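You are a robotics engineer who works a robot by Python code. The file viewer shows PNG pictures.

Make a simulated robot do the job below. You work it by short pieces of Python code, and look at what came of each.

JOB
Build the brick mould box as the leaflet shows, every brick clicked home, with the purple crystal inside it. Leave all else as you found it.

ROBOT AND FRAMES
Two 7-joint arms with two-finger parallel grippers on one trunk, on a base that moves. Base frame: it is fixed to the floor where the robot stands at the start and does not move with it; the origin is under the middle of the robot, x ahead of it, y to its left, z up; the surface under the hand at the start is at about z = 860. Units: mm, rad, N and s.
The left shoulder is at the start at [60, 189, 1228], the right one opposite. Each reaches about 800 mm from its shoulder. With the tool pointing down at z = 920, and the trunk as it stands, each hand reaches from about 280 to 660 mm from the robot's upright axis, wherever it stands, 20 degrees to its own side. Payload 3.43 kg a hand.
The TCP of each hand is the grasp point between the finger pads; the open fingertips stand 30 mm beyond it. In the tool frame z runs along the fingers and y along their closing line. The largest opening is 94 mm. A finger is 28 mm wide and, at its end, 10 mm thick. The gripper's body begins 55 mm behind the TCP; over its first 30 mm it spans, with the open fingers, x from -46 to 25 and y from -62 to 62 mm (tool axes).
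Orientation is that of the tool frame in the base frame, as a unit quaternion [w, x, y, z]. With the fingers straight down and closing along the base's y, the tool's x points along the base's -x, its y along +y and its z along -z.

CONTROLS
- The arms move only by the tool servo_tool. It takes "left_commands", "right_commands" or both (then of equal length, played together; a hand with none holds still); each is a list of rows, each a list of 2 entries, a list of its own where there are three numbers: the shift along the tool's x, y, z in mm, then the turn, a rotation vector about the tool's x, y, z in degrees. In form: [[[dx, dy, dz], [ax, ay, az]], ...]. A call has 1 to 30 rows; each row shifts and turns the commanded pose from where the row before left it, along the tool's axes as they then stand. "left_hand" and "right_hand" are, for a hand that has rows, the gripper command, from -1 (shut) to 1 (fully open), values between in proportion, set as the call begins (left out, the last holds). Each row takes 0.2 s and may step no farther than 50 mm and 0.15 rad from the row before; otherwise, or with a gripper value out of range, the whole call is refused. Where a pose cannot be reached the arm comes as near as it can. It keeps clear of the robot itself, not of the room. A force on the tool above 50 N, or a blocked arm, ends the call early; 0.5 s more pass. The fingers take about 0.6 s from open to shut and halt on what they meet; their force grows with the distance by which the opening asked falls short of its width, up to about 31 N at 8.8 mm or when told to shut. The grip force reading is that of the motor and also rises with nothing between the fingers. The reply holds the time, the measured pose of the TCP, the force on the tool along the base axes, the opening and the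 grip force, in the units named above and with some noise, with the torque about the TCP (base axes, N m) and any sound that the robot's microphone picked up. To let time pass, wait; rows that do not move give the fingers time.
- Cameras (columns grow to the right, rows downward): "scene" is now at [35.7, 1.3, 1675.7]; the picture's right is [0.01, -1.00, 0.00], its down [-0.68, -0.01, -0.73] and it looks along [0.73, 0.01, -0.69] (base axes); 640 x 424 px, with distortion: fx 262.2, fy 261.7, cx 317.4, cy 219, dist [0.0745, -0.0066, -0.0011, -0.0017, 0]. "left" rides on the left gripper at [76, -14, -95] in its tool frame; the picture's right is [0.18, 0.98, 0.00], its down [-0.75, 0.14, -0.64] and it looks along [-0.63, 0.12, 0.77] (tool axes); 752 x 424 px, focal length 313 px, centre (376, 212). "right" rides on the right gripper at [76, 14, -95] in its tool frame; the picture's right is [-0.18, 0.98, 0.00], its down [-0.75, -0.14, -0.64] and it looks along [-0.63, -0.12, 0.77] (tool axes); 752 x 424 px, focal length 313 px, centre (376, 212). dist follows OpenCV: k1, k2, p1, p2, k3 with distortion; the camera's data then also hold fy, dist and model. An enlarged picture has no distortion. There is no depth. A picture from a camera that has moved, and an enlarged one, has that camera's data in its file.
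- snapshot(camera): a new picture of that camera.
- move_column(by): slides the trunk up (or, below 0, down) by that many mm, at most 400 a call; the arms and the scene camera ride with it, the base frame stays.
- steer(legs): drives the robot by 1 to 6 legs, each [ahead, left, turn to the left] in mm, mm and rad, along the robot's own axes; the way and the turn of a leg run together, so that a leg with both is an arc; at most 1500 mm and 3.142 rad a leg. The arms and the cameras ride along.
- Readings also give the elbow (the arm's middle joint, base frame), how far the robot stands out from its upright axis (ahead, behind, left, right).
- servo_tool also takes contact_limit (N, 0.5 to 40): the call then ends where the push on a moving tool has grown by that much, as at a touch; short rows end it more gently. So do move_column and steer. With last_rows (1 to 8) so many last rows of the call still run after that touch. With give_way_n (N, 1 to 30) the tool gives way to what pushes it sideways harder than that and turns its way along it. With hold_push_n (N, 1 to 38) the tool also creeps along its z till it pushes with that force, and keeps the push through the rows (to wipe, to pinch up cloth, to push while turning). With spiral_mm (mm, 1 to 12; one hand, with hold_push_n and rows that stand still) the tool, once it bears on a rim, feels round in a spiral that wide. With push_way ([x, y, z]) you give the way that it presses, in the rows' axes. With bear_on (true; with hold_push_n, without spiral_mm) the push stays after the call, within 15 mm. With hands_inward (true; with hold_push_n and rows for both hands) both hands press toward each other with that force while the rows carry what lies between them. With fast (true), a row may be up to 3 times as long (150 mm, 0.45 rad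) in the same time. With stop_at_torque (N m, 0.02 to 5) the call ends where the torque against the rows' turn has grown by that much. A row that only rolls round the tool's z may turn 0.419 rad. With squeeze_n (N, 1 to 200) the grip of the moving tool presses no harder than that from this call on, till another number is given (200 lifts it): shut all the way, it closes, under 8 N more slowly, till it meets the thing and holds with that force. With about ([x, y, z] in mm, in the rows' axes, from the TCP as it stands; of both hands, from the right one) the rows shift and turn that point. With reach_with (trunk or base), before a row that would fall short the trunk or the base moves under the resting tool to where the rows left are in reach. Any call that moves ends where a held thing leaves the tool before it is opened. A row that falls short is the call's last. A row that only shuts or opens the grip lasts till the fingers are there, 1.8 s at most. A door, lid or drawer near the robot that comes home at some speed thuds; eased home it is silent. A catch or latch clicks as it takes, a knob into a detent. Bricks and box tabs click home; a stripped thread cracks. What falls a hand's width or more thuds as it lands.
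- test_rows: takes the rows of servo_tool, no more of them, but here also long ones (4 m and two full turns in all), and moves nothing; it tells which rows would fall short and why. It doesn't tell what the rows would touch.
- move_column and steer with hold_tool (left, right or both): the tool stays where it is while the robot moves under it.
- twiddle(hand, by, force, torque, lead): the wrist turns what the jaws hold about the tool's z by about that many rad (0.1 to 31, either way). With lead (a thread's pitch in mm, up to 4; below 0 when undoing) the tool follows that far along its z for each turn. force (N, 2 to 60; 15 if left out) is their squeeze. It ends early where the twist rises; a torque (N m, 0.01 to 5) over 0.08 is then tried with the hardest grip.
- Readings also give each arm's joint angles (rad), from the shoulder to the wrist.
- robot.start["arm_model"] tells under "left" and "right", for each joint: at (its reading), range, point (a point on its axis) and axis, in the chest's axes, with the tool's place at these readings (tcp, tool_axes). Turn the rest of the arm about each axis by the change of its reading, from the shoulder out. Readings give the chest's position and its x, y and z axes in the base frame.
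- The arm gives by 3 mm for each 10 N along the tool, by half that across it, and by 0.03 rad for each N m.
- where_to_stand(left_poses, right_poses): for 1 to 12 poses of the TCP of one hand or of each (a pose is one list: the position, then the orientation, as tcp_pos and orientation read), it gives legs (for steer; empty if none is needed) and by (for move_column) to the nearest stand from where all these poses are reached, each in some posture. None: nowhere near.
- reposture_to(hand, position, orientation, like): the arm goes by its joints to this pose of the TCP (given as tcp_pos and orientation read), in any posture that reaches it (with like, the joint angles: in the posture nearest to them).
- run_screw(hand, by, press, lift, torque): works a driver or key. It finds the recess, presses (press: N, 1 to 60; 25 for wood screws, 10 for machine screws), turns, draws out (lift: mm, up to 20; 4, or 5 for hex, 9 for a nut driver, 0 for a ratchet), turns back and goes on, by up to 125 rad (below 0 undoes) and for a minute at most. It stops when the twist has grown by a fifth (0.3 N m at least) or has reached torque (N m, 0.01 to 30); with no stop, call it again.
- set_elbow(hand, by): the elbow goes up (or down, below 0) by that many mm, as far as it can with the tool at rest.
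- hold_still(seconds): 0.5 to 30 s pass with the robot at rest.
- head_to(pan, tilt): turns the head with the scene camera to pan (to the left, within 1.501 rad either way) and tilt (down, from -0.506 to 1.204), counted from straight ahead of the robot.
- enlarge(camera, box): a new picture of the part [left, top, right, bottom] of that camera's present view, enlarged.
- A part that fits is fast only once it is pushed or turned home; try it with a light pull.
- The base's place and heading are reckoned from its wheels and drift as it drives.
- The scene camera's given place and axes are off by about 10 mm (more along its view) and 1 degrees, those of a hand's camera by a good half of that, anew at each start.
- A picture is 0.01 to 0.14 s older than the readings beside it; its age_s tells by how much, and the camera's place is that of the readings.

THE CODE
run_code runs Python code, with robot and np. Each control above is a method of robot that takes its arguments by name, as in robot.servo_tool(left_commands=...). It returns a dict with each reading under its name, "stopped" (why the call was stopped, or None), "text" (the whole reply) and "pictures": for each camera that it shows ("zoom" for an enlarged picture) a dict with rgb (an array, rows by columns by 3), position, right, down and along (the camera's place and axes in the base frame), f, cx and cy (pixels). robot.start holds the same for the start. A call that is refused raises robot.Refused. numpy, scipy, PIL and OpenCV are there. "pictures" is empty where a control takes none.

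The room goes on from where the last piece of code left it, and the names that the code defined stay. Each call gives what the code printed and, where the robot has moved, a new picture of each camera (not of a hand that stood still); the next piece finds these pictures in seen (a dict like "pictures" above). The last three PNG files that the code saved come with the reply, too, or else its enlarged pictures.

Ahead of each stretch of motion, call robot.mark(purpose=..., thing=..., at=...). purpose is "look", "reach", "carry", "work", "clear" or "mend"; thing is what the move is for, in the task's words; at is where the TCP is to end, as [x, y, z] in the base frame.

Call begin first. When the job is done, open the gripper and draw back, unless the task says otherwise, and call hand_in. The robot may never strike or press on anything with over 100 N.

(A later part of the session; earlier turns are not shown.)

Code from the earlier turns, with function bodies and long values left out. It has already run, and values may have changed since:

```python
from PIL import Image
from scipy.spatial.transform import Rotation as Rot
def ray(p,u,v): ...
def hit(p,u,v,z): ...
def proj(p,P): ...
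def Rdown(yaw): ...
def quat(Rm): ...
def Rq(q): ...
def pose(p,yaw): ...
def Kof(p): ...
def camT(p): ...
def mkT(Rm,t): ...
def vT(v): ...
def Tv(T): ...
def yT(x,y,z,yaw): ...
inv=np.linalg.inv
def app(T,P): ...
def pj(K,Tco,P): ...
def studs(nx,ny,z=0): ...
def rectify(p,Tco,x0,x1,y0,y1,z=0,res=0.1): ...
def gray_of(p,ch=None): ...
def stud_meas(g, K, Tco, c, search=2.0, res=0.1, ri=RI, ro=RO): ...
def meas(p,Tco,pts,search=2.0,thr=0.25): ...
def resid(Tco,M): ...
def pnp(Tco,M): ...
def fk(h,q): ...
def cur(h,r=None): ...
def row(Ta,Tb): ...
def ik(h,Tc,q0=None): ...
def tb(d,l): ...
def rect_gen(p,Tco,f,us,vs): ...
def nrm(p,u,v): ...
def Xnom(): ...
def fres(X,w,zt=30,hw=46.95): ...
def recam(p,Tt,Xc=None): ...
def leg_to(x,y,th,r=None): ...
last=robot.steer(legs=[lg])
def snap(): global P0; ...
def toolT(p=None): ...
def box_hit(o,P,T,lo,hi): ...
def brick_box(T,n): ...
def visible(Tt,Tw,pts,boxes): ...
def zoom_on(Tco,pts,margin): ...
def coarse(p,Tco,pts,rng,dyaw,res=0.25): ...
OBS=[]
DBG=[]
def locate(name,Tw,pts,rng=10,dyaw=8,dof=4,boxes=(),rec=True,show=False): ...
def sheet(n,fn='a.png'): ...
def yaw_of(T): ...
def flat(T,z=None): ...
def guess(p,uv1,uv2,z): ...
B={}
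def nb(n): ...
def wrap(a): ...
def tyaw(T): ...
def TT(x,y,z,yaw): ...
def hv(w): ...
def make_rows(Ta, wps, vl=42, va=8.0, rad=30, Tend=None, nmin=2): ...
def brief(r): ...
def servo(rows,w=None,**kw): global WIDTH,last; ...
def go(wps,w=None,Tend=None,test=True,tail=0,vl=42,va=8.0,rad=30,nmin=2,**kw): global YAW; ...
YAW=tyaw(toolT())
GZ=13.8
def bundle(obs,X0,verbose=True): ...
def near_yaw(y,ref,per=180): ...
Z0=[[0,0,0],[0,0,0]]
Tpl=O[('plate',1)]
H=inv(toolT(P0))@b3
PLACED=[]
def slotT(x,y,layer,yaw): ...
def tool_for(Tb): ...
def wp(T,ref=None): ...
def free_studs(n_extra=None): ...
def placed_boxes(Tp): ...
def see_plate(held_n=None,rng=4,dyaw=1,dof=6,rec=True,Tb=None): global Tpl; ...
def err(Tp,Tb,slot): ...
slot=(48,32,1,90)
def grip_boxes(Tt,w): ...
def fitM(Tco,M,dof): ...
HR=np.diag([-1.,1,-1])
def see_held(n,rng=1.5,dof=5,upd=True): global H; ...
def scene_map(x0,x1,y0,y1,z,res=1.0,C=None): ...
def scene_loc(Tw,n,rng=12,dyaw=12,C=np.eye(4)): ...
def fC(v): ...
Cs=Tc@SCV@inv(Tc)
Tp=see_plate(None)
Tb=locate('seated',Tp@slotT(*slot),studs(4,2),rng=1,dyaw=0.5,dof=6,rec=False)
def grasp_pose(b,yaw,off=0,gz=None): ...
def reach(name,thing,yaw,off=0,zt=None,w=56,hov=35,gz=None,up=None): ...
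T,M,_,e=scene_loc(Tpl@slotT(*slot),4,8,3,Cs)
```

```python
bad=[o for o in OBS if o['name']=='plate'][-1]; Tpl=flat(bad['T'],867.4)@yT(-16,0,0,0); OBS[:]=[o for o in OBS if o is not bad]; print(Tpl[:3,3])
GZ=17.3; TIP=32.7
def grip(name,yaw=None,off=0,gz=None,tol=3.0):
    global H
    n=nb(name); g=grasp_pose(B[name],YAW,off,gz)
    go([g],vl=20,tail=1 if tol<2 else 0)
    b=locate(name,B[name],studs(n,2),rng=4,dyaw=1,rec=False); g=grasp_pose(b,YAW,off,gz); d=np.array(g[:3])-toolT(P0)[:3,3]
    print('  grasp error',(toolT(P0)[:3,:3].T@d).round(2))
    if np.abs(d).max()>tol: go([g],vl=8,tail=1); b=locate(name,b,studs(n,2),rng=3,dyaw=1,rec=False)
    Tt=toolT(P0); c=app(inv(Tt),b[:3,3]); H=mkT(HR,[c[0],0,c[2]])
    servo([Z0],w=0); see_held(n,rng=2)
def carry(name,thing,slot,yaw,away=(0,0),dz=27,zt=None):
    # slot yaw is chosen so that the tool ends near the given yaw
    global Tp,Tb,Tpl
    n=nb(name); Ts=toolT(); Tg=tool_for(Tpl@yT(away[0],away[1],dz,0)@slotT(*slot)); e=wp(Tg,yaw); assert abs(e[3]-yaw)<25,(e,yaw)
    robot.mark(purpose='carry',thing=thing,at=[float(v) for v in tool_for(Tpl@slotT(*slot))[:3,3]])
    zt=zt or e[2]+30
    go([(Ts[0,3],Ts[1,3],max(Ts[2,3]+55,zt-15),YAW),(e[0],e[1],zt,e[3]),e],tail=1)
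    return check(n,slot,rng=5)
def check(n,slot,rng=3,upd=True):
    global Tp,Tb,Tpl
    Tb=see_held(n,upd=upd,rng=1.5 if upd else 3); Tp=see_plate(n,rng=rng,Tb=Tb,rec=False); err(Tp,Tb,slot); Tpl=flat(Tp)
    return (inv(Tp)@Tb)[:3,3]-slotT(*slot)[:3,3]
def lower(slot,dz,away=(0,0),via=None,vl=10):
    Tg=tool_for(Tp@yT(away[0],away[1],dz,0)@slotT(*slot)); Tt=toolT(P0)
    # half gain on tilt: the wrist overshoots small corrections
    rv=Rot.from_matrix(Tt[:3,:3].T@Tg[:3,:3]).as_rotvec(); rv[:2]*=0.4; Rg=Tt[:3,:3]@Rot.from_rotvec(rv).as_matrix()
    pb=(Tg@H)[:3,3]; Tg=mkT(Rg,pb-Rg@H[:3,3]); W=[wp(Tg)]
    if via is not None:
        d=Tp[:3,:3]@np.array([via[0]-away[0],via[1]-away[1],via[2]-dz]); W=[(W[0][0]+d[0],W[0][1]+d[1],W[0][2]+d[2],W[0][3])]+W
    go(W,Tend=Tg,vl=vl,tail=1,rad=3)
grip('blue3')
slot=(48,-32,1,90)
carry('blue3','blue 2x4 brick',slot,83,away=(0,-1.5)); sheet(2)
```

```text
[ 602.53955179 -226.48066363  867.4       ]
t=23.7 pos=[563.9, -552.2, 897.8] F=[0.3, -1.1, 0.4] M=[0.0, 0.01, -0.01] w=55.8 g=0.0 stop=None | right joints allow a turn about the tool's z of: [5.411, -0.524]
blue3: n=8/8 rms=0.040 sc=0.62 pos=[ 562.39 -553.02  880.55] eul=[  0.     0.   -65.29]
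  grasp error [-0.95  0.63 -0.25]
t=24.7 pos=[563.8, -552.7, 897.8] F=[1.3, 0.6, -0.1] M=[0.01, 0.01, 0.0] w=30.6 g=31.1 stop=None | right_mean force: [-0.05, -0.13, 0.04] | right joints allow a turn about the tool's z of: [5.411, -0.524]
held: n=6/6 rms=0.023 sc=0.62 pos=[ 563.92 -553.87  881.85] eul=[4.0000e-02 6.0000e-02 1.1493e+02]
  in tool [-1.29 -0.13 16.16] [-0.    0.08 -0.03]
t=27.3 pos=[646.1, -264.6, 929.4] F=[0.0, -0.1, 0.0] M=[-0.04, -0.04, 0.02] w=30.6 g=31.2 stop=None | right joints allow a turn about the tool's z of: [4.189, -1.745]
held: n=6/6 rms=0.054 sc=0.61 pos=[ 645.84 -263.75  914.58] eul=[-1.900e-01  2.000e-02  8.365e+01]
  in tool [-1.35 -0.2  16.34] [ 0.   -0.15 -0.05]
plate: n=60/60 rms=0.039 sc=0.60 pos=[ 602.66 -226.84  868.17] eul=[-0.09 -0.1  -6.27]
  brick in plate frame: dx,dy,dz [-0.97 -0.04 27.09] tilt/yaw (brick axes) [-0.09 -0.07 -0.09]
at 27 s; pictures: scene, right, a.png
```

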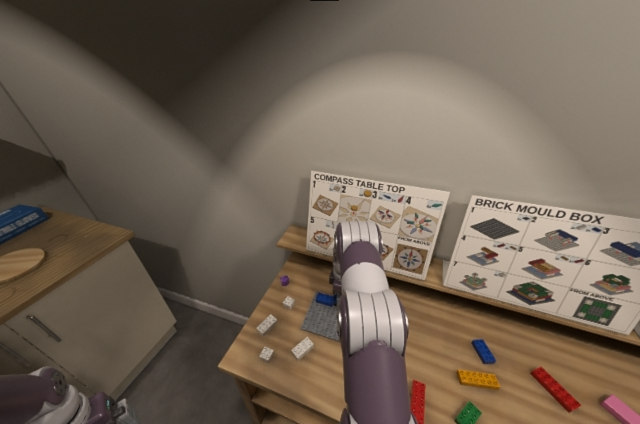

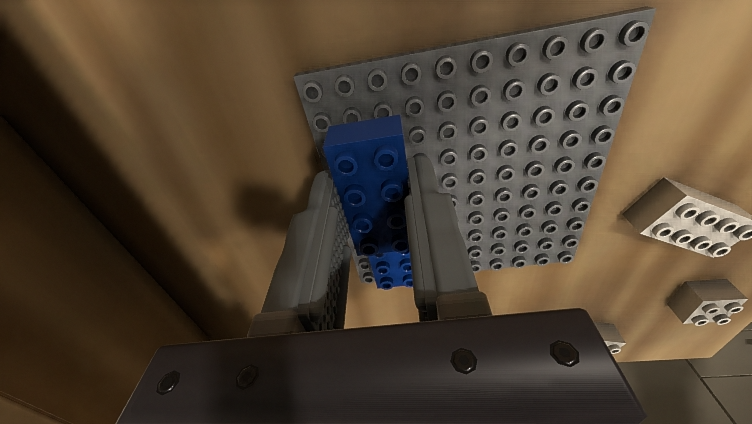

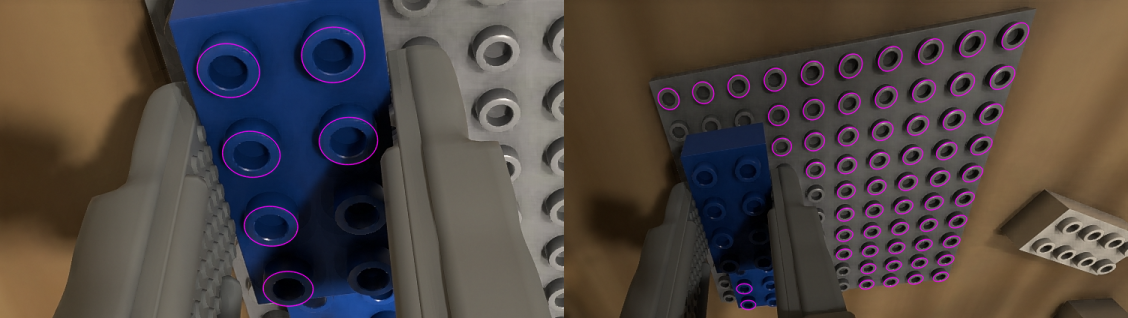

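```python
lower(slot,5.8,away=(0,-0.2),via=(0,-1.5,18))
d=check(4,slot)
```

```text
t=28.6 pos=[648.0, -265.6, 910.6] F=[0.4, -0.1, -0.3] M=[0.0, 0.01, -0.01] w=30.6 g=31.5 stop=None | right joints allow a turn about the tool's z of: [4.189, -1.745]
held: n=6/6 rms=0.045 sc=0.60 pos=[ 647.61 -263.98  893.41] eul=[-2.800e-01  4.000e-02  8.362e+01]
  in tool [-1.22 -0.14 16.15] [ 0.   -0.12 -0.03]
plate: n=60/60 rms=0.051 sc=0.60 pos=[ 603.08 -226.77  867.62] eul=[-0.07 -0.09 -6.38]
  brick in plate frame: dx,dy,dz [ 0.43 -0.06  6.48] tilt/yaw (brick axes) [-0.2  -0.03 -0.  ]
at 29 s; pictures: scene, right, 252_zoom.png, 253_zoom.png
```

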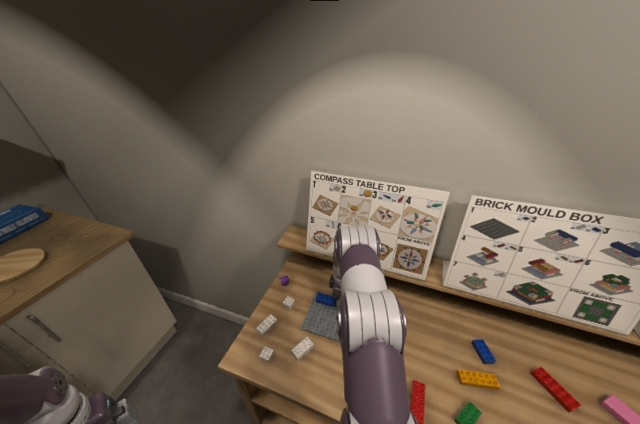

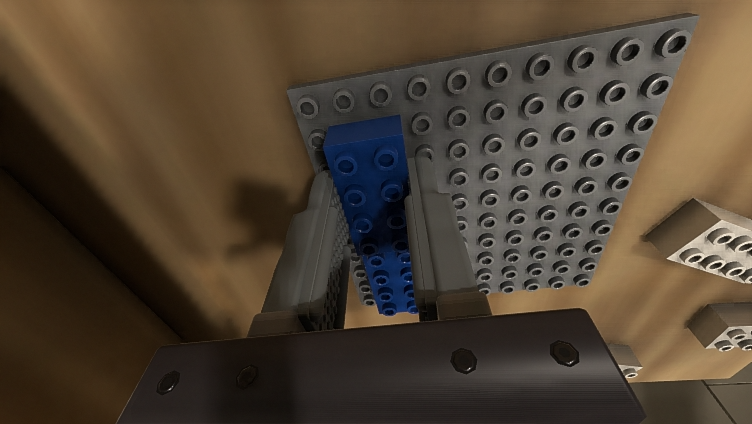

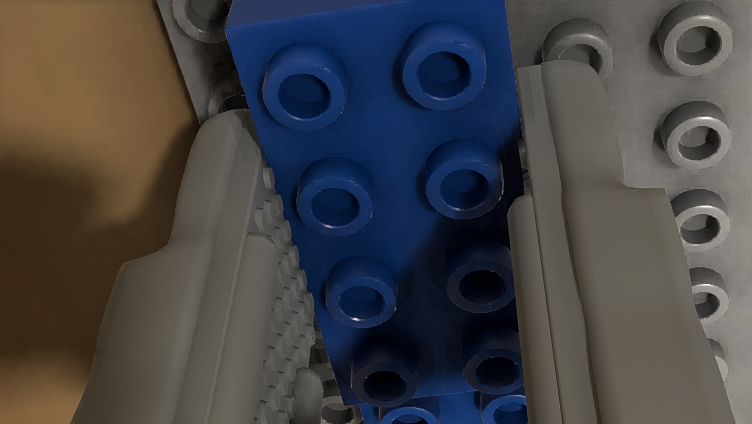

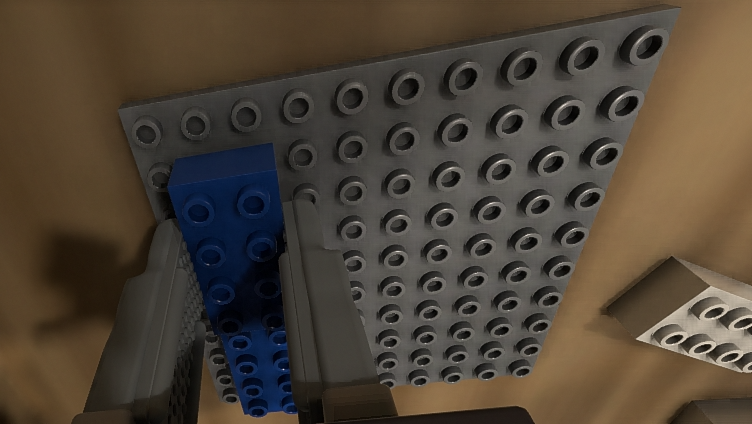

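```python
def press(thing,slot,d,F=32,rows=6,n=4):
    robot.mark(purpose='work',thing=thing,at=[float(v) for v in tool_for(Tp@slotT(*slot))[:3,3]])
    c=toolT(P0)[:3,:3].T@Tp[:3,:3]@np.array([-d[0],-d[1],0])*0.8
    r=servo([[[float(c[0]),float(c[1]),0],[0,0,0]]]+[Z0]*(rows-1),hold_push_n=F)
    d=check(n,slot,upd=False); return 'click' in r['text'],d
ok,d=press('blue 2x4 brick',slot,d)
```

```text
t=30.0 pos=[648.9, -262.9, 906.5] F=[-3.1, -2.2, 32.0] M=[0.1, 0.28, 0.1] w=30.6 g=31.6 stop=None | right_mean force: [-0.99, -1.9, 25.25] | right joints allow a turn about the tool's z of: [4.189, -1.745]
held: n=6/6 rms=0.054 sc=0.60 pos=[ 648.33 -263.93  889.83] eul=[-3.400e-01 -2.000e-02  8.386e+01]
  in tool [-1.3  -0.34 16.13] [ 0.   -0.04  0.12]
plate: n=57/57 rms=0.039 sc=0.60 pos=[ 603.02 -226.6   866.36] eul=[-0.12  0.06 -6.33]
  brick in plate frame: dx,dy,dz [ 1.13 -0.15  4.25] tilt/yaw (brick axes) [-0.4  -0.13  0.19]
at 30 s; pictures: scene, left, 257_zoom.png, 258_zoom.png
```

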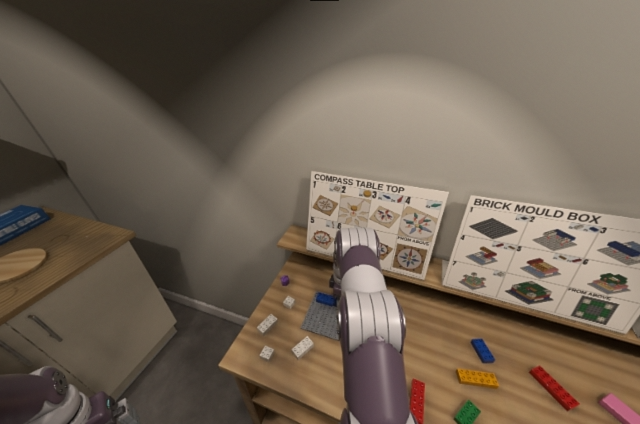

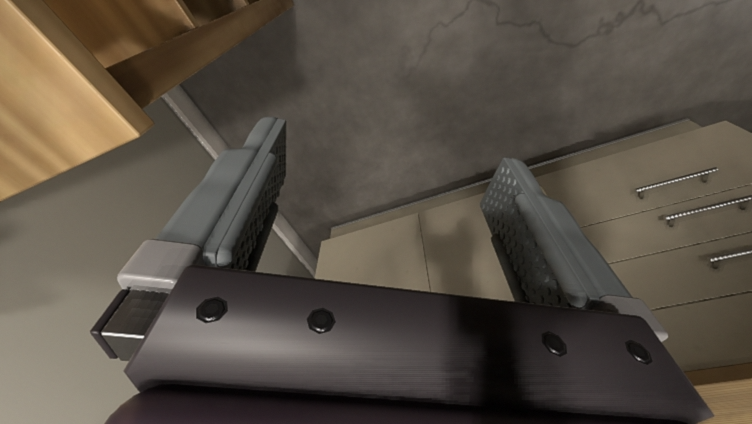

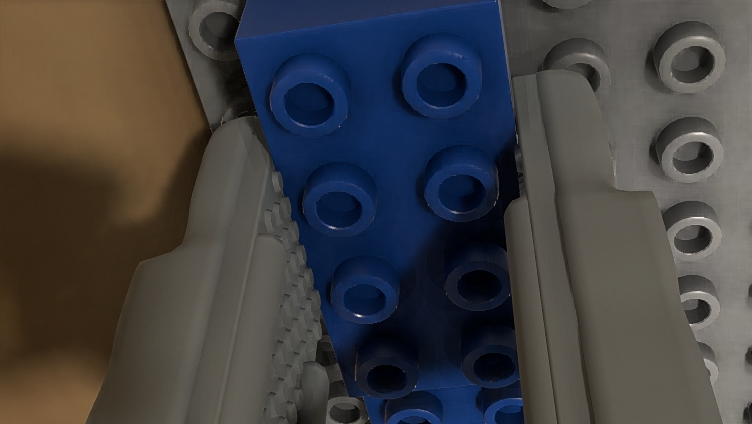

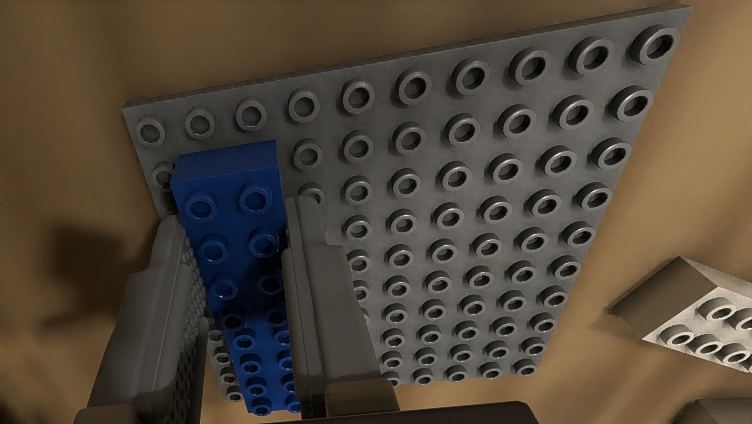

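```python
robot.mark(purpose='mend',thing='blue 2x4 brick',at=[float(v) for v in tool_for(Tp@slotT(*slot))[:3,3]])
c=toolT(P0)[:3,:3].T@Tp[:3,:3]@np.array([-d[0],-d[1],0])
servo([[[0,0,-7],[0,0,0]],[[0,0,-7],[0,0,0]],[[float(c[0]),float(c[1]),0],[0,0,0]],Z0])
d=check(4,slot,upd=False)
```

```text
t=31.1 pos=[646.0, -264.9, 907.1] F=[0.4, -0.5, -0.4] M=[0.0, -0.04, -0.05] w=30.6 g=30.6 stop=None | right joints allow a turn about the tool's z of: [4.189, -1.745]
held: n=6/6 rms=0.052 sc=0.60 pos=[ 646.43 -263.56  890.53] eul=[-2.500e-01  4.000e-02  8.387e+01]
  in tool [-1.34 -0.36 16.17] [ 0.   -0.07  0.11]
plate: n=59/59 rms=0.047 sc=0.60 pos=[ 601.91 -226.83  867.69] eul=[-0.13 -0.14 -6.  ]
  brick in plate frame: dx,dy,dz [0.17 0.08 3.45] tilt/yaw (brick axes) [-0.11 -0.09 -0.12]
at 31 s; pictures: scene, left, 262_zoom.png, 263_zoom.png
```

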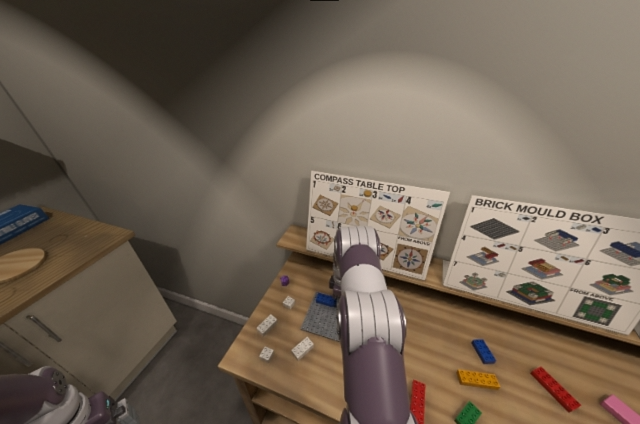

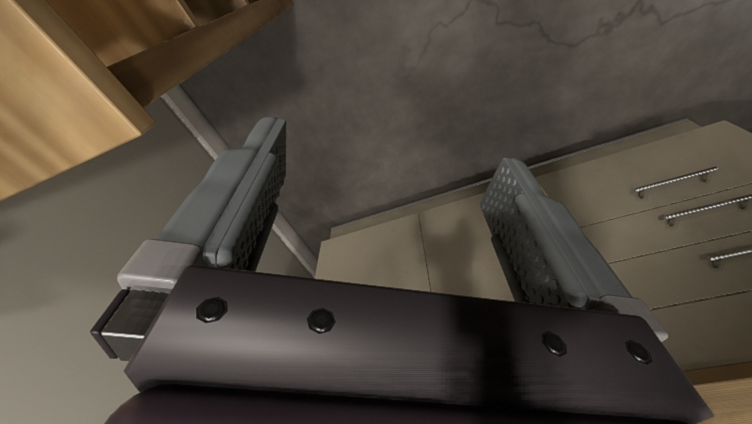

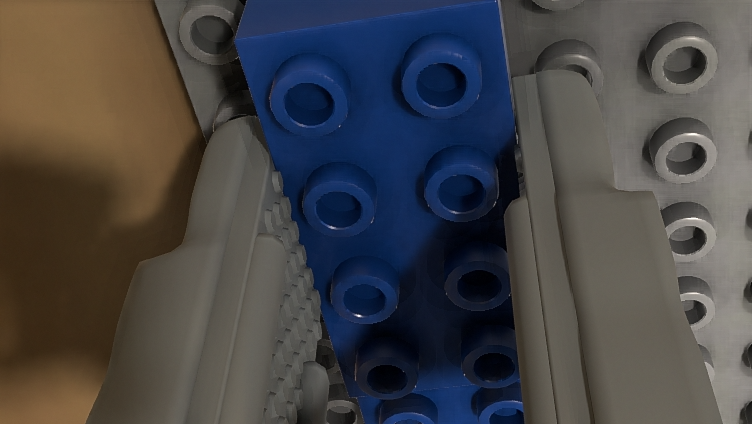

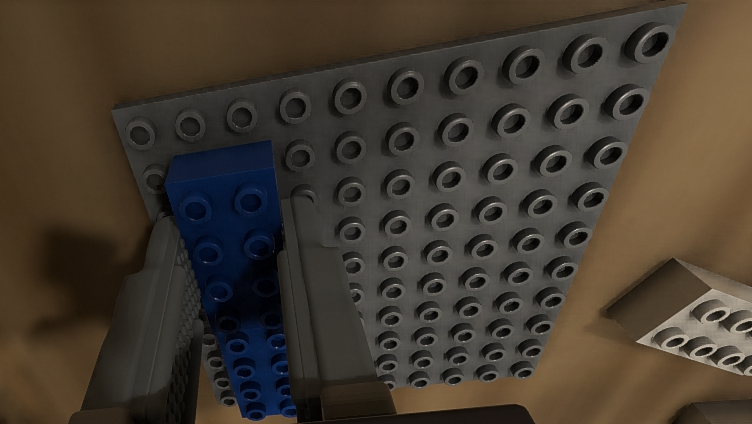

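```python
ok,d=press('blue 2x4 brick',slot,[0,0])
```

```text
t=32.6 pos=[647.5, -263.8, 903.3] F=[-5.1, -4.9, 32.7] M=[-0.08, 0.21, -0.06] w=30.6 g=31.1 stop=None | right_mean force: [-3.39, -2.03, 21.0] | right joints allow a turn about the tool's z of: [4.189, -1.745] | heard: click
held: n=6/6 rms=0.045 sc=0.60 pos=[ 645.85 -264.11  887.79] eul=[-0.39 -0.29 84.  ]
  in tool [-1.32 -0.3  16.03] [ 0.   -0.28  0.14]
plate: n=58/58 rms=0.053 sc=0.60 pos=[ 601.45 -227.42  868.57] eul=[-0.02  0.05 -5.91]
  brick in plate frame: dx,dy,dz [-0.07  0.08  0.04] tilt/yaw (brick axes) [-0.44 -0.31 -0.08]
at 33 s; pictures: scene, right, left, 267_zoom.png, 268_zoom.png
```

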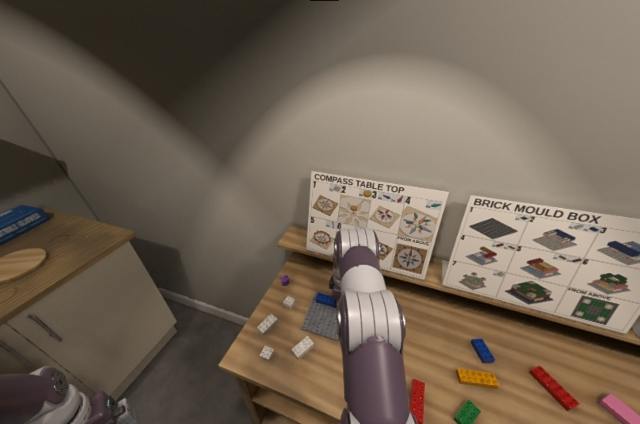

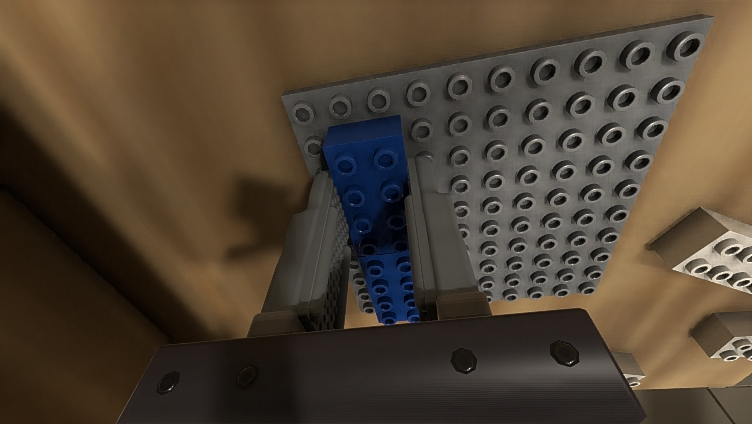

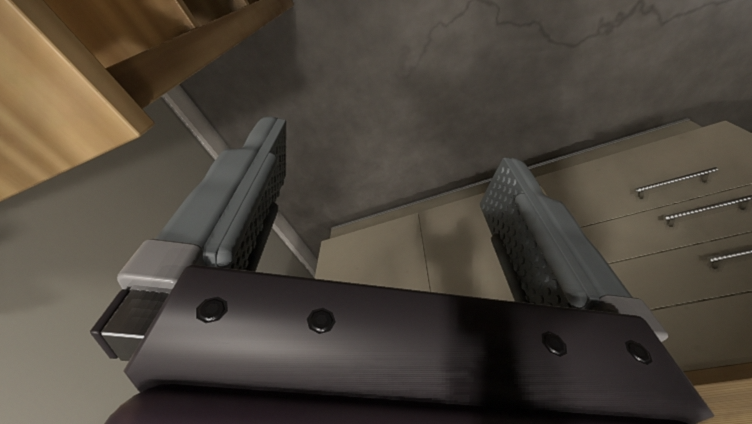

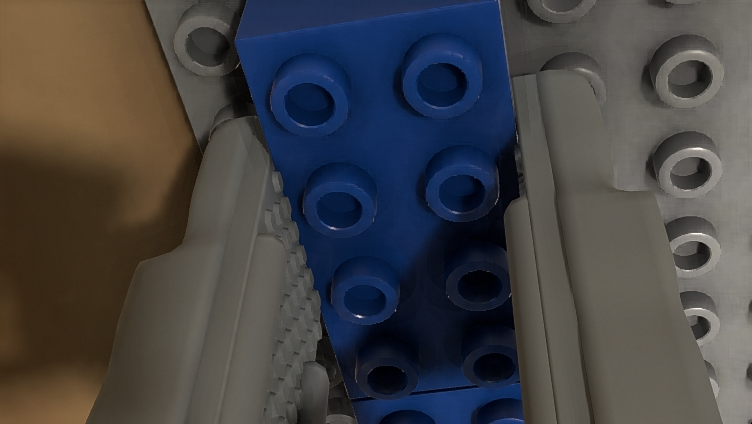

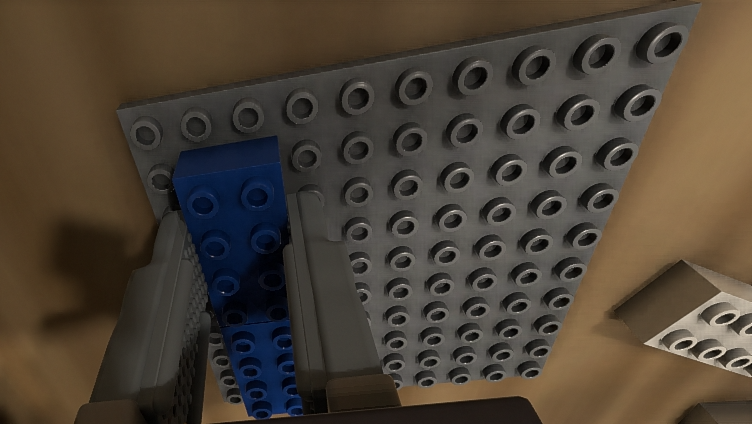

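```python
def release(name,thing,slot,w=50,k=2.3):
    if name and name not in [p[0] for p in PLACED]: PLACED.append((name,nb(name),*slot))
    Ts=toolT(P0); robot.mark(purpose='clear',thing=thing,at=[float(Ts[0,3]),float(Ts[1,3]),float(Ts[2,3]+50)])
    u=last['right_wrist_force'][2]/k
    servo([[[0,0,-u*0.55],[0,0,0]],[[0,0,-u*0.45],[0,0,0]]])
    u=max(0,last['right_wrist_force'][2]/k)
    servo([[[0,0,-float(u)],[0,0,0]]],w=w)
def audit(names=None):
    global Tpl
    bx=placed_boxes(Tpl); pts=free_studs(); base=pts[pts[:,2]==0]
    T=locate('plate',Tpl,base,rng=4,dyaw=1,dof=6,boxes=bx,rec=False)
    if T is None: return
    Tpl=flat(T); bx=placed_boxes(T)
    for (nm,n,x,y,l,yw) in PLACED:
        if names and nm not in names: continue
        S_=slotT(x,y,l,yw); q=studs(n,2); keep=[any(np.abs(pts-c).max(1)<0.5) for c in app(S_,q)]
        if sum(keep)<2: continue
        Tb=locate(nm,T@S_,q[keep],rng=0,dyaw=0,dof=4 if n==2 else 5,boxes=bx,rec=False)
        if Tb is not None: err(T,Tb,(x,y,l,yw))
release('blue3','blue 2x4 brick',slot,w=56)
audit()
reach('w24b','white 2x4 brick',-36)
audit()
```

```text
t=33.3 pos=[647.0, -264.8, 903.0] F=[1.7, 0.0, 2.5] M=[0.01, -0.17, 0.01] w=30.6 g=31.3 stop=None | right joints allow a turn about the tool's z of: [4.189, -1.745]
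t=34.0 pos=[646.2, -263.2, 903.7] F=[0.3, 0.4, -0.8] M=[0.02, -0.01, 0.0] w=56.5 g=0.1 stop=None | right joints allow a turn about the tool's z of: [4.189, -1.745]
plate: n=50/50 rms=0.039 sc=0.60 pos=[ 602.79 -226.31  868.2 ] eul=[-0.08  0.01 -6.03]
blue1: n=6/6 rms=0.043 sc=0.63 pos=[ 653.56 -199.73  887.92] eul=[1.000e-02 1.500e-01 8.403e+01]
  brick in plate frame: dx,dy,dz [-0.3  -0.26  0.57] tilt/yaw (brick axes) [-0.    0.07  0.06]
blue3: n=8/8 rms=0.043 sc=0.60 pos=[ 647.08 -263.14  887.65] eul=[ 1.00e-02 -1.90e-01  8.39e+01]
  brick in plate frame: dx,dy,dz [-0.09  0.    0.21] tilt/yaw (brick axes) [-0.   -0.27 -0.07]
t=38.0 pos=[466.9, -164.4, 929.4] F=[0.5, 0.8, 0.6] M=[0.01, 0.04, 0.0] w=56.5 g=0.2 stop=None | right joints allow a turn about the tool's z of: [1.745, -4.189]
w24b: n=8/8 rms=0.040 sc=0.63 pos=[ 469.1  -165.7   881.04] eul=[  0.     0.   143.84]
plate: n=33/33 rms=0.019 sc=0.63 pos=[ 603.81 -226.95  868.04] eul=[ 0.01  0.07 -6.05]
blue1 not visible
blue3 not visible
at 38 s; pictures: scene, right, left, 276_zoom.png, 282_zoom.png, 283_zoom.png
```

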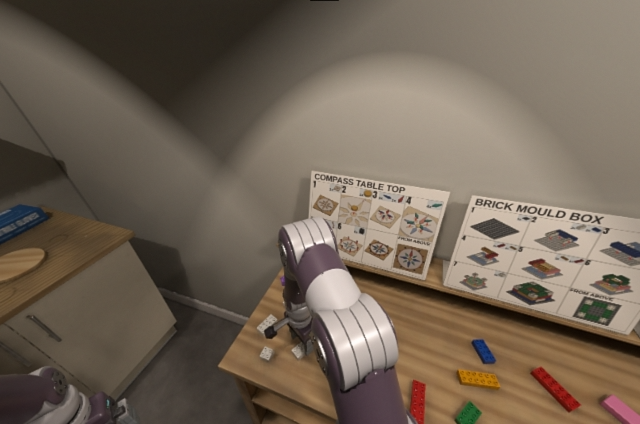

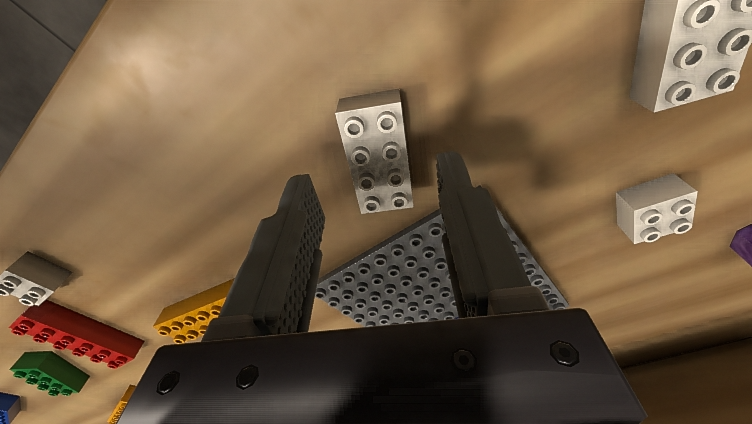

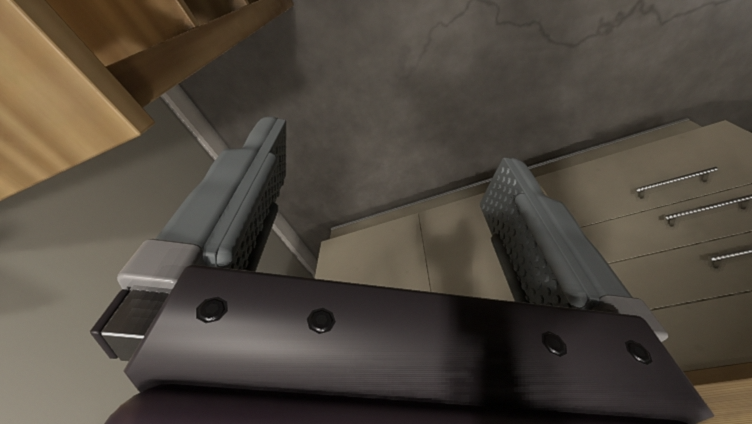

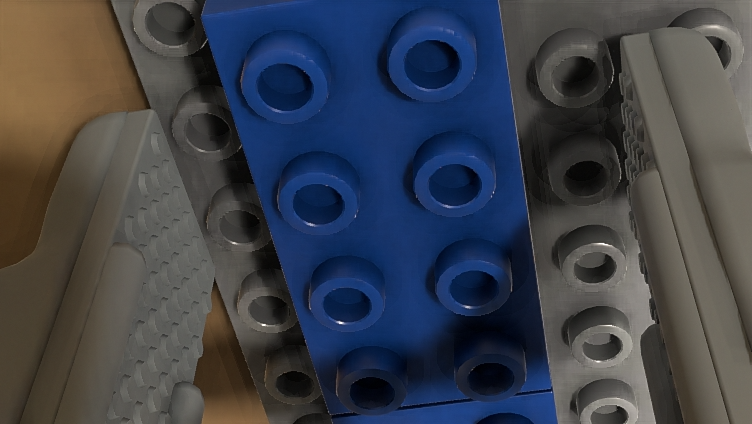

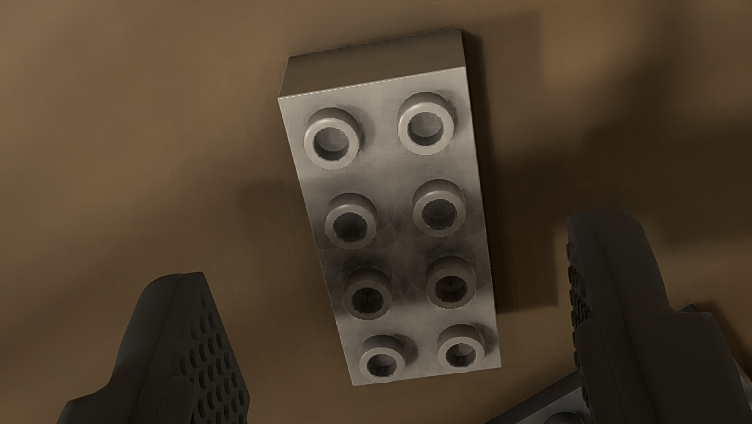

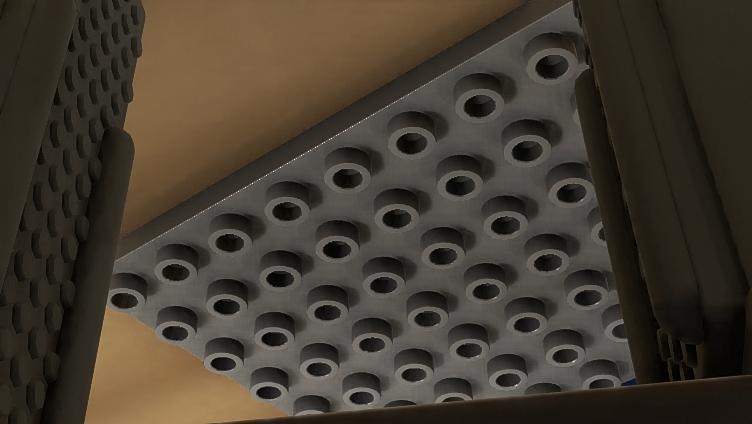

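```python
def seat(n,slot,away,maxit=3):
    lower(slot,4.6,away=(0.15*np.sign(away[0]),0.15*np.sign(away[1])),via=(away[0],away[1],17))
    d=check(n,slot)
    for i in range(maxit):
        if d[2]<3.7: break
        Rt=toolT(P0)[:3,:3].T@Tp[:3,:3]; c=Rt@np.array([-d[0],-d[1],0])
        E=inv(Tp@slotT(*slot))@Tb; yw=yaw_of(E); yw=yw if abs(yw)>0.15 else 0
        Fz=last['right_wrist_force'][2]; dn=float(np.clip(d[2]-2.4-max(Fz-0.7,0)/2.3,0,4))
        servo([[[float(c[0]),float(c[1]),0],[0,0,float(yw)*0.8]],[[0,0,dn/2],[0,0,0]],[[0,0,dn/2],[0,0,0]]])
        d=check(n,slot)
    return d
grip('w24b')
slot=(0,-48,1,0)
carry('w24b','white 2x4 brick',slot,-6,away=(-1.5,0))
d=seat(4,slot,(-1.5,0),maxit=1); sheet(2)
```

```text
t=39.0 pos=[467.8, -165.4, 898.4] F=[0.1, 0.0, -0.4] M=[-0.01, 0.0, -0.02] w=56.5 g=0.0 stop=None | right joints allow a turn about the tool's z of: [1.745, -4.189]
w24b: n=8/8 rms=0.049 sc=0.56 pos=[ 468.08 -165.84  880.47] eul=[  0.     0.   143.87]
  grasp error [0.49 0.45 0.93]
t=40.1 pos=[467.7, -166.3, 899.8] F=[-1.5, -0.1, -0.4] M=[0.01, 0.01, 0.0] w=30.4 g=30.3 stop=None | right_mean force: [0.01, -0.1, 0.13] | right joints allow a turn about the tool's z of: [1.745, -4.189]
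held: n=6/6 rms=0.068 sc=0.56 pos=[ 468.24 -167.88  881.49] eul=[  0.    -0.13 -35.98]
  in tool [ 0.93 -0.24 18.08] [ 0.   -0.22  0.19]
t=42.2 pos=[598.6, -272.2, 932.9] F=[0.0, -0.3, 0.5] M=[0.02, 0.0, 0.02] w=30.4 g=31.1 stop=None | right joints allow a turn about the tool's z of: [2.618, -3.316]
held: n=6/6 rms=0.053 sc=0.62 pos=[ 598.39 -273.97  914.77] eul=[ 0.07 -0.91 -6.02]
  in tool [ 0.73 -0.29 18.31] [ 0.   -0.53  0.33]
plate: n=47/48 rms=0.060 sc=0.61 pos=[ 603.35 -228.38  867.35] eul=[-0.    0.05 -6.12]
  brick in plate frame: dx,dy,dz [-0.12  2.13 28.22] tilt/yaw (brick axes) [ 0.07 -0.96  0.1 ]
t=43.3 pos=[597.3, -273.8, 908.2] F=[0.1, -0.1, 1.3] M=[-0.04, -0.01, 0.01] w=30.4 g=31.2 stop=None | right joints allow a turn about the tool's z of: [2.618, -3.316]
held: n=6/6 rms=0.054 sc=0.61 pos=[ 598.13 -274.1   890.99] eul=[ 0.05 -0.29 -5.95]
  in tool [ 0.69 -0.3  18.35] [-0.   -0.47  0.32]
plate: n=49/50 rms=0.053 sc=0.60 pos=[ 603.34 -226.92  867.96] eul=[ 0.15  0.11 -6.01]
  brick in plate frame: dx,dy,dz [-0.29  0.59  3.95] tilt/yaw (brick axes) [-0.1  -0.4   0.05]
t=44.1 pos=[597.5, -273.4, 908.8] F=[-0.2, -0.6, 3.2] M=[0.02, -0.01, 0.01] w=30.4 g=30.9 stop=None | right joints allow a turn about the tool's z of: [2.618, -3.316]
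held: n=6/6 rms=0.047 sc=0.61 pos=[ 596.   -274.54  890.55] eul=[-0.08 -0.28 -5.94]
  in tool [ 0.72 -0.3  18.33] [-0.   -0.46  0.32]
plate: n=49/49 rms=0.054 sc=0.61 pos=[ 600.8  -226.88  867.87] eul=[ 0.    0.   -6.07]
  brick in plate frame: dx,dy,dz [0.26 0.11 3.48] tilt/yaw (brick axes) [-0.08 -0.28  0.13]
at 44 s; pictures: scene, right, a.png
```

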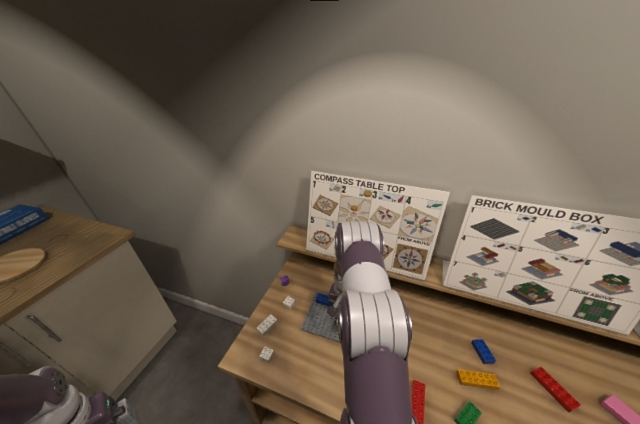

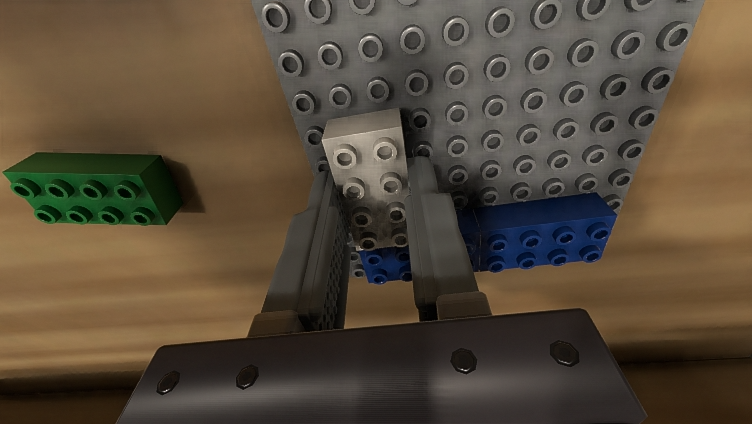

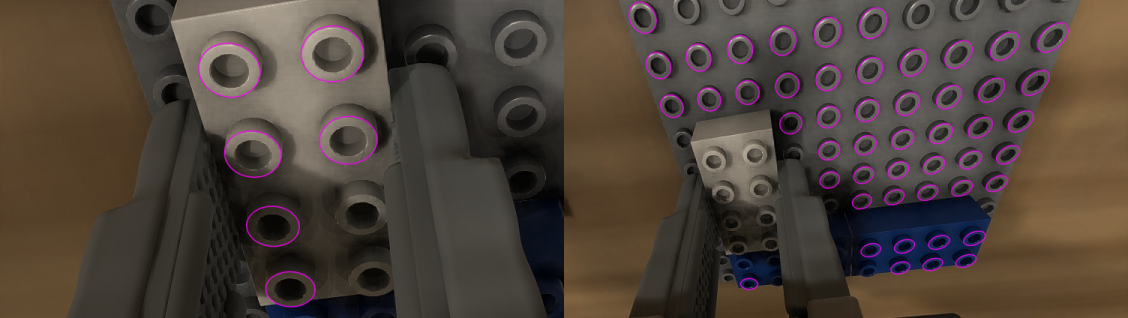

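```python
ok,d=press('white 2x4 brick',slot,[0,0])
audit()
zz=robot.enlarge(camera='right',box=[460,175,640,277])
```

```text
t=45.5 pos=[597.8, -274.6, 903.3] F=[-3.2, -2.6, 33.8] M=[-0.09, 0.25, -0.02] w=30.4 g=31.5 stop=None | right_mean force: [-2.33, -2.35, 21.67] | right joints allow a turn about the tool's z of: [2.618, -3.316] | heard: click
held: n=6/6 rms=0.045 sc=0.62 pos=[ 596.32 -275.74  886.11] eul=[-0.02 -0.23 -5.91]
  in tool [ 0.72 -0.32 18.29] [ 0.   -0.3   0.34]
plate: n=50/50 rms=0.049 sc=0.61 pos=[ 601.1  -228.09  867.04] eul=[ 0.09  0.08 -6.04]
  brick in plate frame: dx,dy,dz [ 0.23  0.14 -0.06] tilt/yaw (brick axes) [-0.11 -0.31  0.13]
plate: n=42/49 rms=0.043 sc=0.62 pos=[ 601.12 -228.09  867.05] eul=[ 0.1   0.13 -6.06]
blue1: n=7/7 rms=0.036 sc=0.61 pos=[ 652.09 -201.3   886.53] eul=[ 1.300e-01 -6.000e-02  8.396e+01]
  brick in plate frame: dx,dy,dz [-0.18  0.05  0.33] tilt/yaw (brick axes) [-0.    0.04  0.02]
blue3: n=2/2 rms=0.002 sc=0.61 pos=[ 645.81 -265.07  886.09] eul=[ 0.13 -0.1  84.  ]
  brick in plate frame: dx,dy,dz [ 0.3  -0.03 -0.  ] tilt/yaw (brick axes) [0.   0.   0.06]
at 46 s; pictures: scene, right, left, 316_zoom.png, 317_zoom.png, 318_zoom.png
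```

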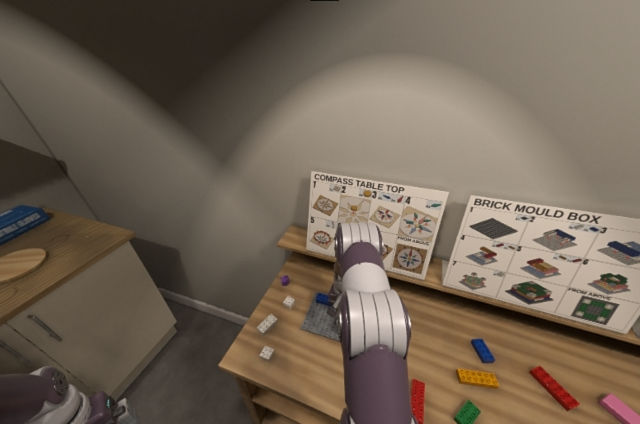

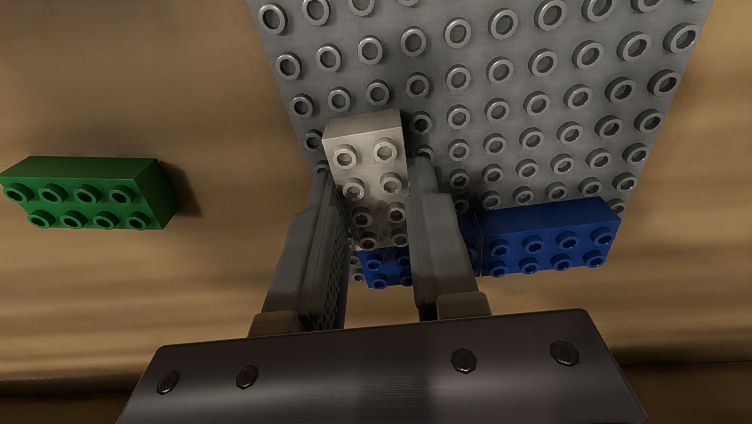

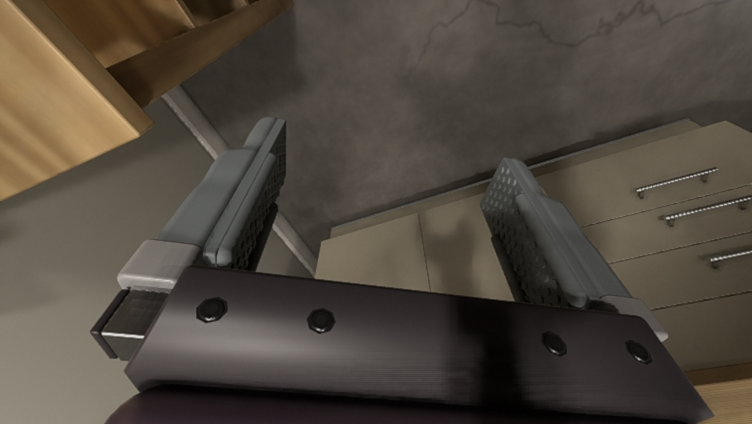

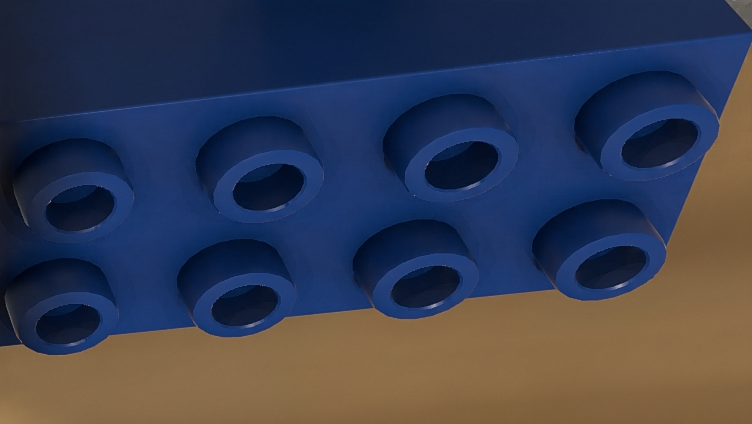

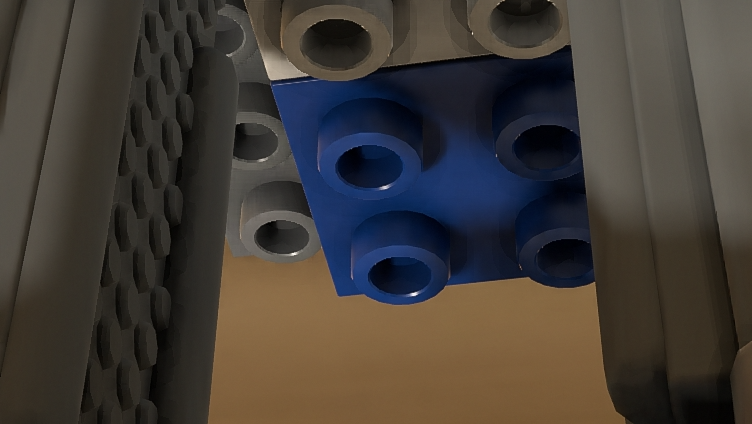

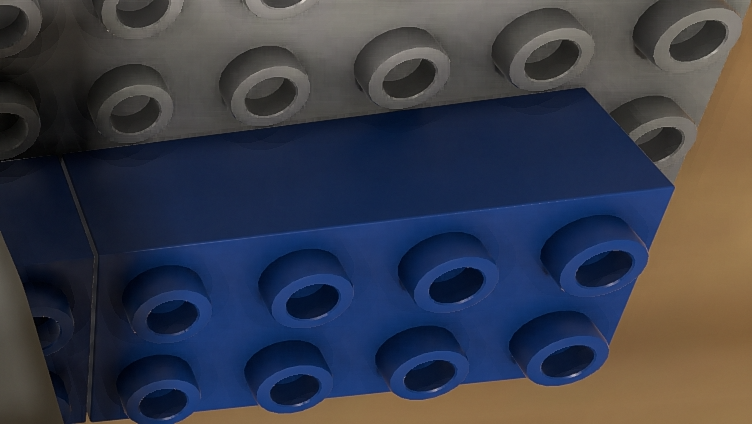

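```python
release('w24b','white 2x4 brick',slot,w=56)
reach('w24a','white 2x4 brick',-26)
grip('w24a')
slot=(0,48,1,0)
carry('w24a','white 2x4 brick',slot,-6,away=(-1.5,0))
d=seat(4,slot,(-1.5,0),maxit=2); sheet(2)
```

```text
t=46.4 pos=[599.2, -275.8, 906.1] F=[-0.3, -0.2, -1.9] M=[-0.06, 0.04, -0.05] w=30.4 g=31.3 stop=None | right joints allow a turn about the tool's z of: [2.618, -3.316]
t=46.9 pos=[599.6, -273.4, 905.7] F=[-0.2, -0.5, -0.9] M=[-0.02, -0.04, 0.0] w=56.5 g=0.2 stop=None | right_mean force: [0.35, 0.36, -0.85] | right joints allow a turn about the tool's z of: [2.618, -3.316]
t=49.9 pos=[520.6, -24.2, 932.6] F=[-0.8, 0.1, 0.1] M=[0.04, 0.0, 0.03] w=56.5 g=0.1 stop=None | right joints allow a turn about the tool's z of: [1.745, -4.189]
w24a: n=8/8 rms=0.044 sc=0.59 pos=[519.93 -27.18 880.57] eul=[  0.     0.   153.43]
t=51.0 pos=[520.0, -24.6, 898.4] F=[-0.1, -0.1, -0.2] M=[0.0, 0.01, 0.04] w=56.5 g=0.0 stop=None | right joints allow a turn about the tool's z of: [1.745, -4.189]
w24a: n=8/8 rms=0.050 sc=0.57 pos=[519.7  -27.05 880.56] eul=[  0.    -0.   153.61]
  grasp error [ 0.15 -0.72 -0.02]
t=52.0 pos=[519.7, -24.3, 898.3] F=[0.4, 0.0, 0.4] M=[0.0, 0.01, -0.02] w=30.7 g=31.2 stop=None | right_mean force: [-0.12, -0.21, 0.03] | right joints allow a turn about the tool's z of: [1.745, -4.189]
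held: n=6/6 rms=0.046 sc=0.60 pos=[519.93 -26.68 881.11] eul=[ -0.32  -0.09 -26.  ]
  in tool [ 0.26 -0.33 17.38] [-0.   -0.09  0.12]
t=54.2 pos=[604.2, -181.5, 929.0] F=[-0.5, -0.2, -0.3] M=[-0.01, -0.02, 0.0] w=30.7 g=31.3 stop=None | right joints allow a turn about the tool's z of: [2.443, -3.491]
held: n=6/6 rms=0.041 sc=0.63 pos=[ 602.29 -183.09  912.77] eul=[ 0.35 -0.6  -6.15]
  in tool [ 0.21 -0.34 17.38] [-0.   -0.19  0.24]
plate: n=51/51 rms=0.047 sc=0.65 pos=[ 602.16 -229.67  868.08] eul=[-0.04 -0.06 -6.13]
  brick in plate frame: dx,dy,dz [-4.8  -1.7  25.53] tilt/yaw (brick axes) [ 0.38 -0.53 -0.02]
t=55.5 pos=[610.7, -178.9, 909.8] F=[0.3, 0.4, -0.7] M=[-0.03, 0.0, -0.02] w=30.7 g=31.1 stop=None | right joints allow a turn about the tool's z of: [2.443, -3.491]
held: n=6/6 rms=0.034 sc=0.64 pos=[ 609.59 -180.5   891.07] eul=[ 0.19 -0.27 -6.28]
  in tool [ 0.23 -0.35 17.38] [-0.   -0.12  0.21]
plate: n=45/45 rms=0.048 sc=0.66 pos=[ 603.69 -229.27  866.91] eul=[-0.17 -0.02 -6.4 ]
  brick in plate frame: dx,dy,dz [0.44 1.06 5.11] tilt/yaw (brick axes) [ 0.36 -0.25  0.12]
t=56.4 pos=[609.7, -180.2, 908.1] F=[-0.1, 0.0, 2.9] M=[-0.04, 0.04, -0.02] w=30.7 g=31.0 stop=None | right joints allow a turn about the tool's z of: [2.443, -3.491]
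held: n=6/6 rms=0.036 sc=0.63 pos=[ 608.88 -180.24  891.1 ] eul=[ 0.21 -0.29 -6.2 ]
  in tool [ 0.23 -0.35 17.38] [-0.   -0.12  0.21]
plate: n=50/50 rms=0.053 sc=0.66 pos=[ 603.52 -227.85  868.4 ] eul=[-0.1  -0.04 -6.28]
  brick in plate frame: dx,dy,dz [ 0.13 -0.13  3.59] tilt/yaw (brick axes) [ 0.32 -0.25  0.09]
at 56 s; pictures: scene, right, a.png
```

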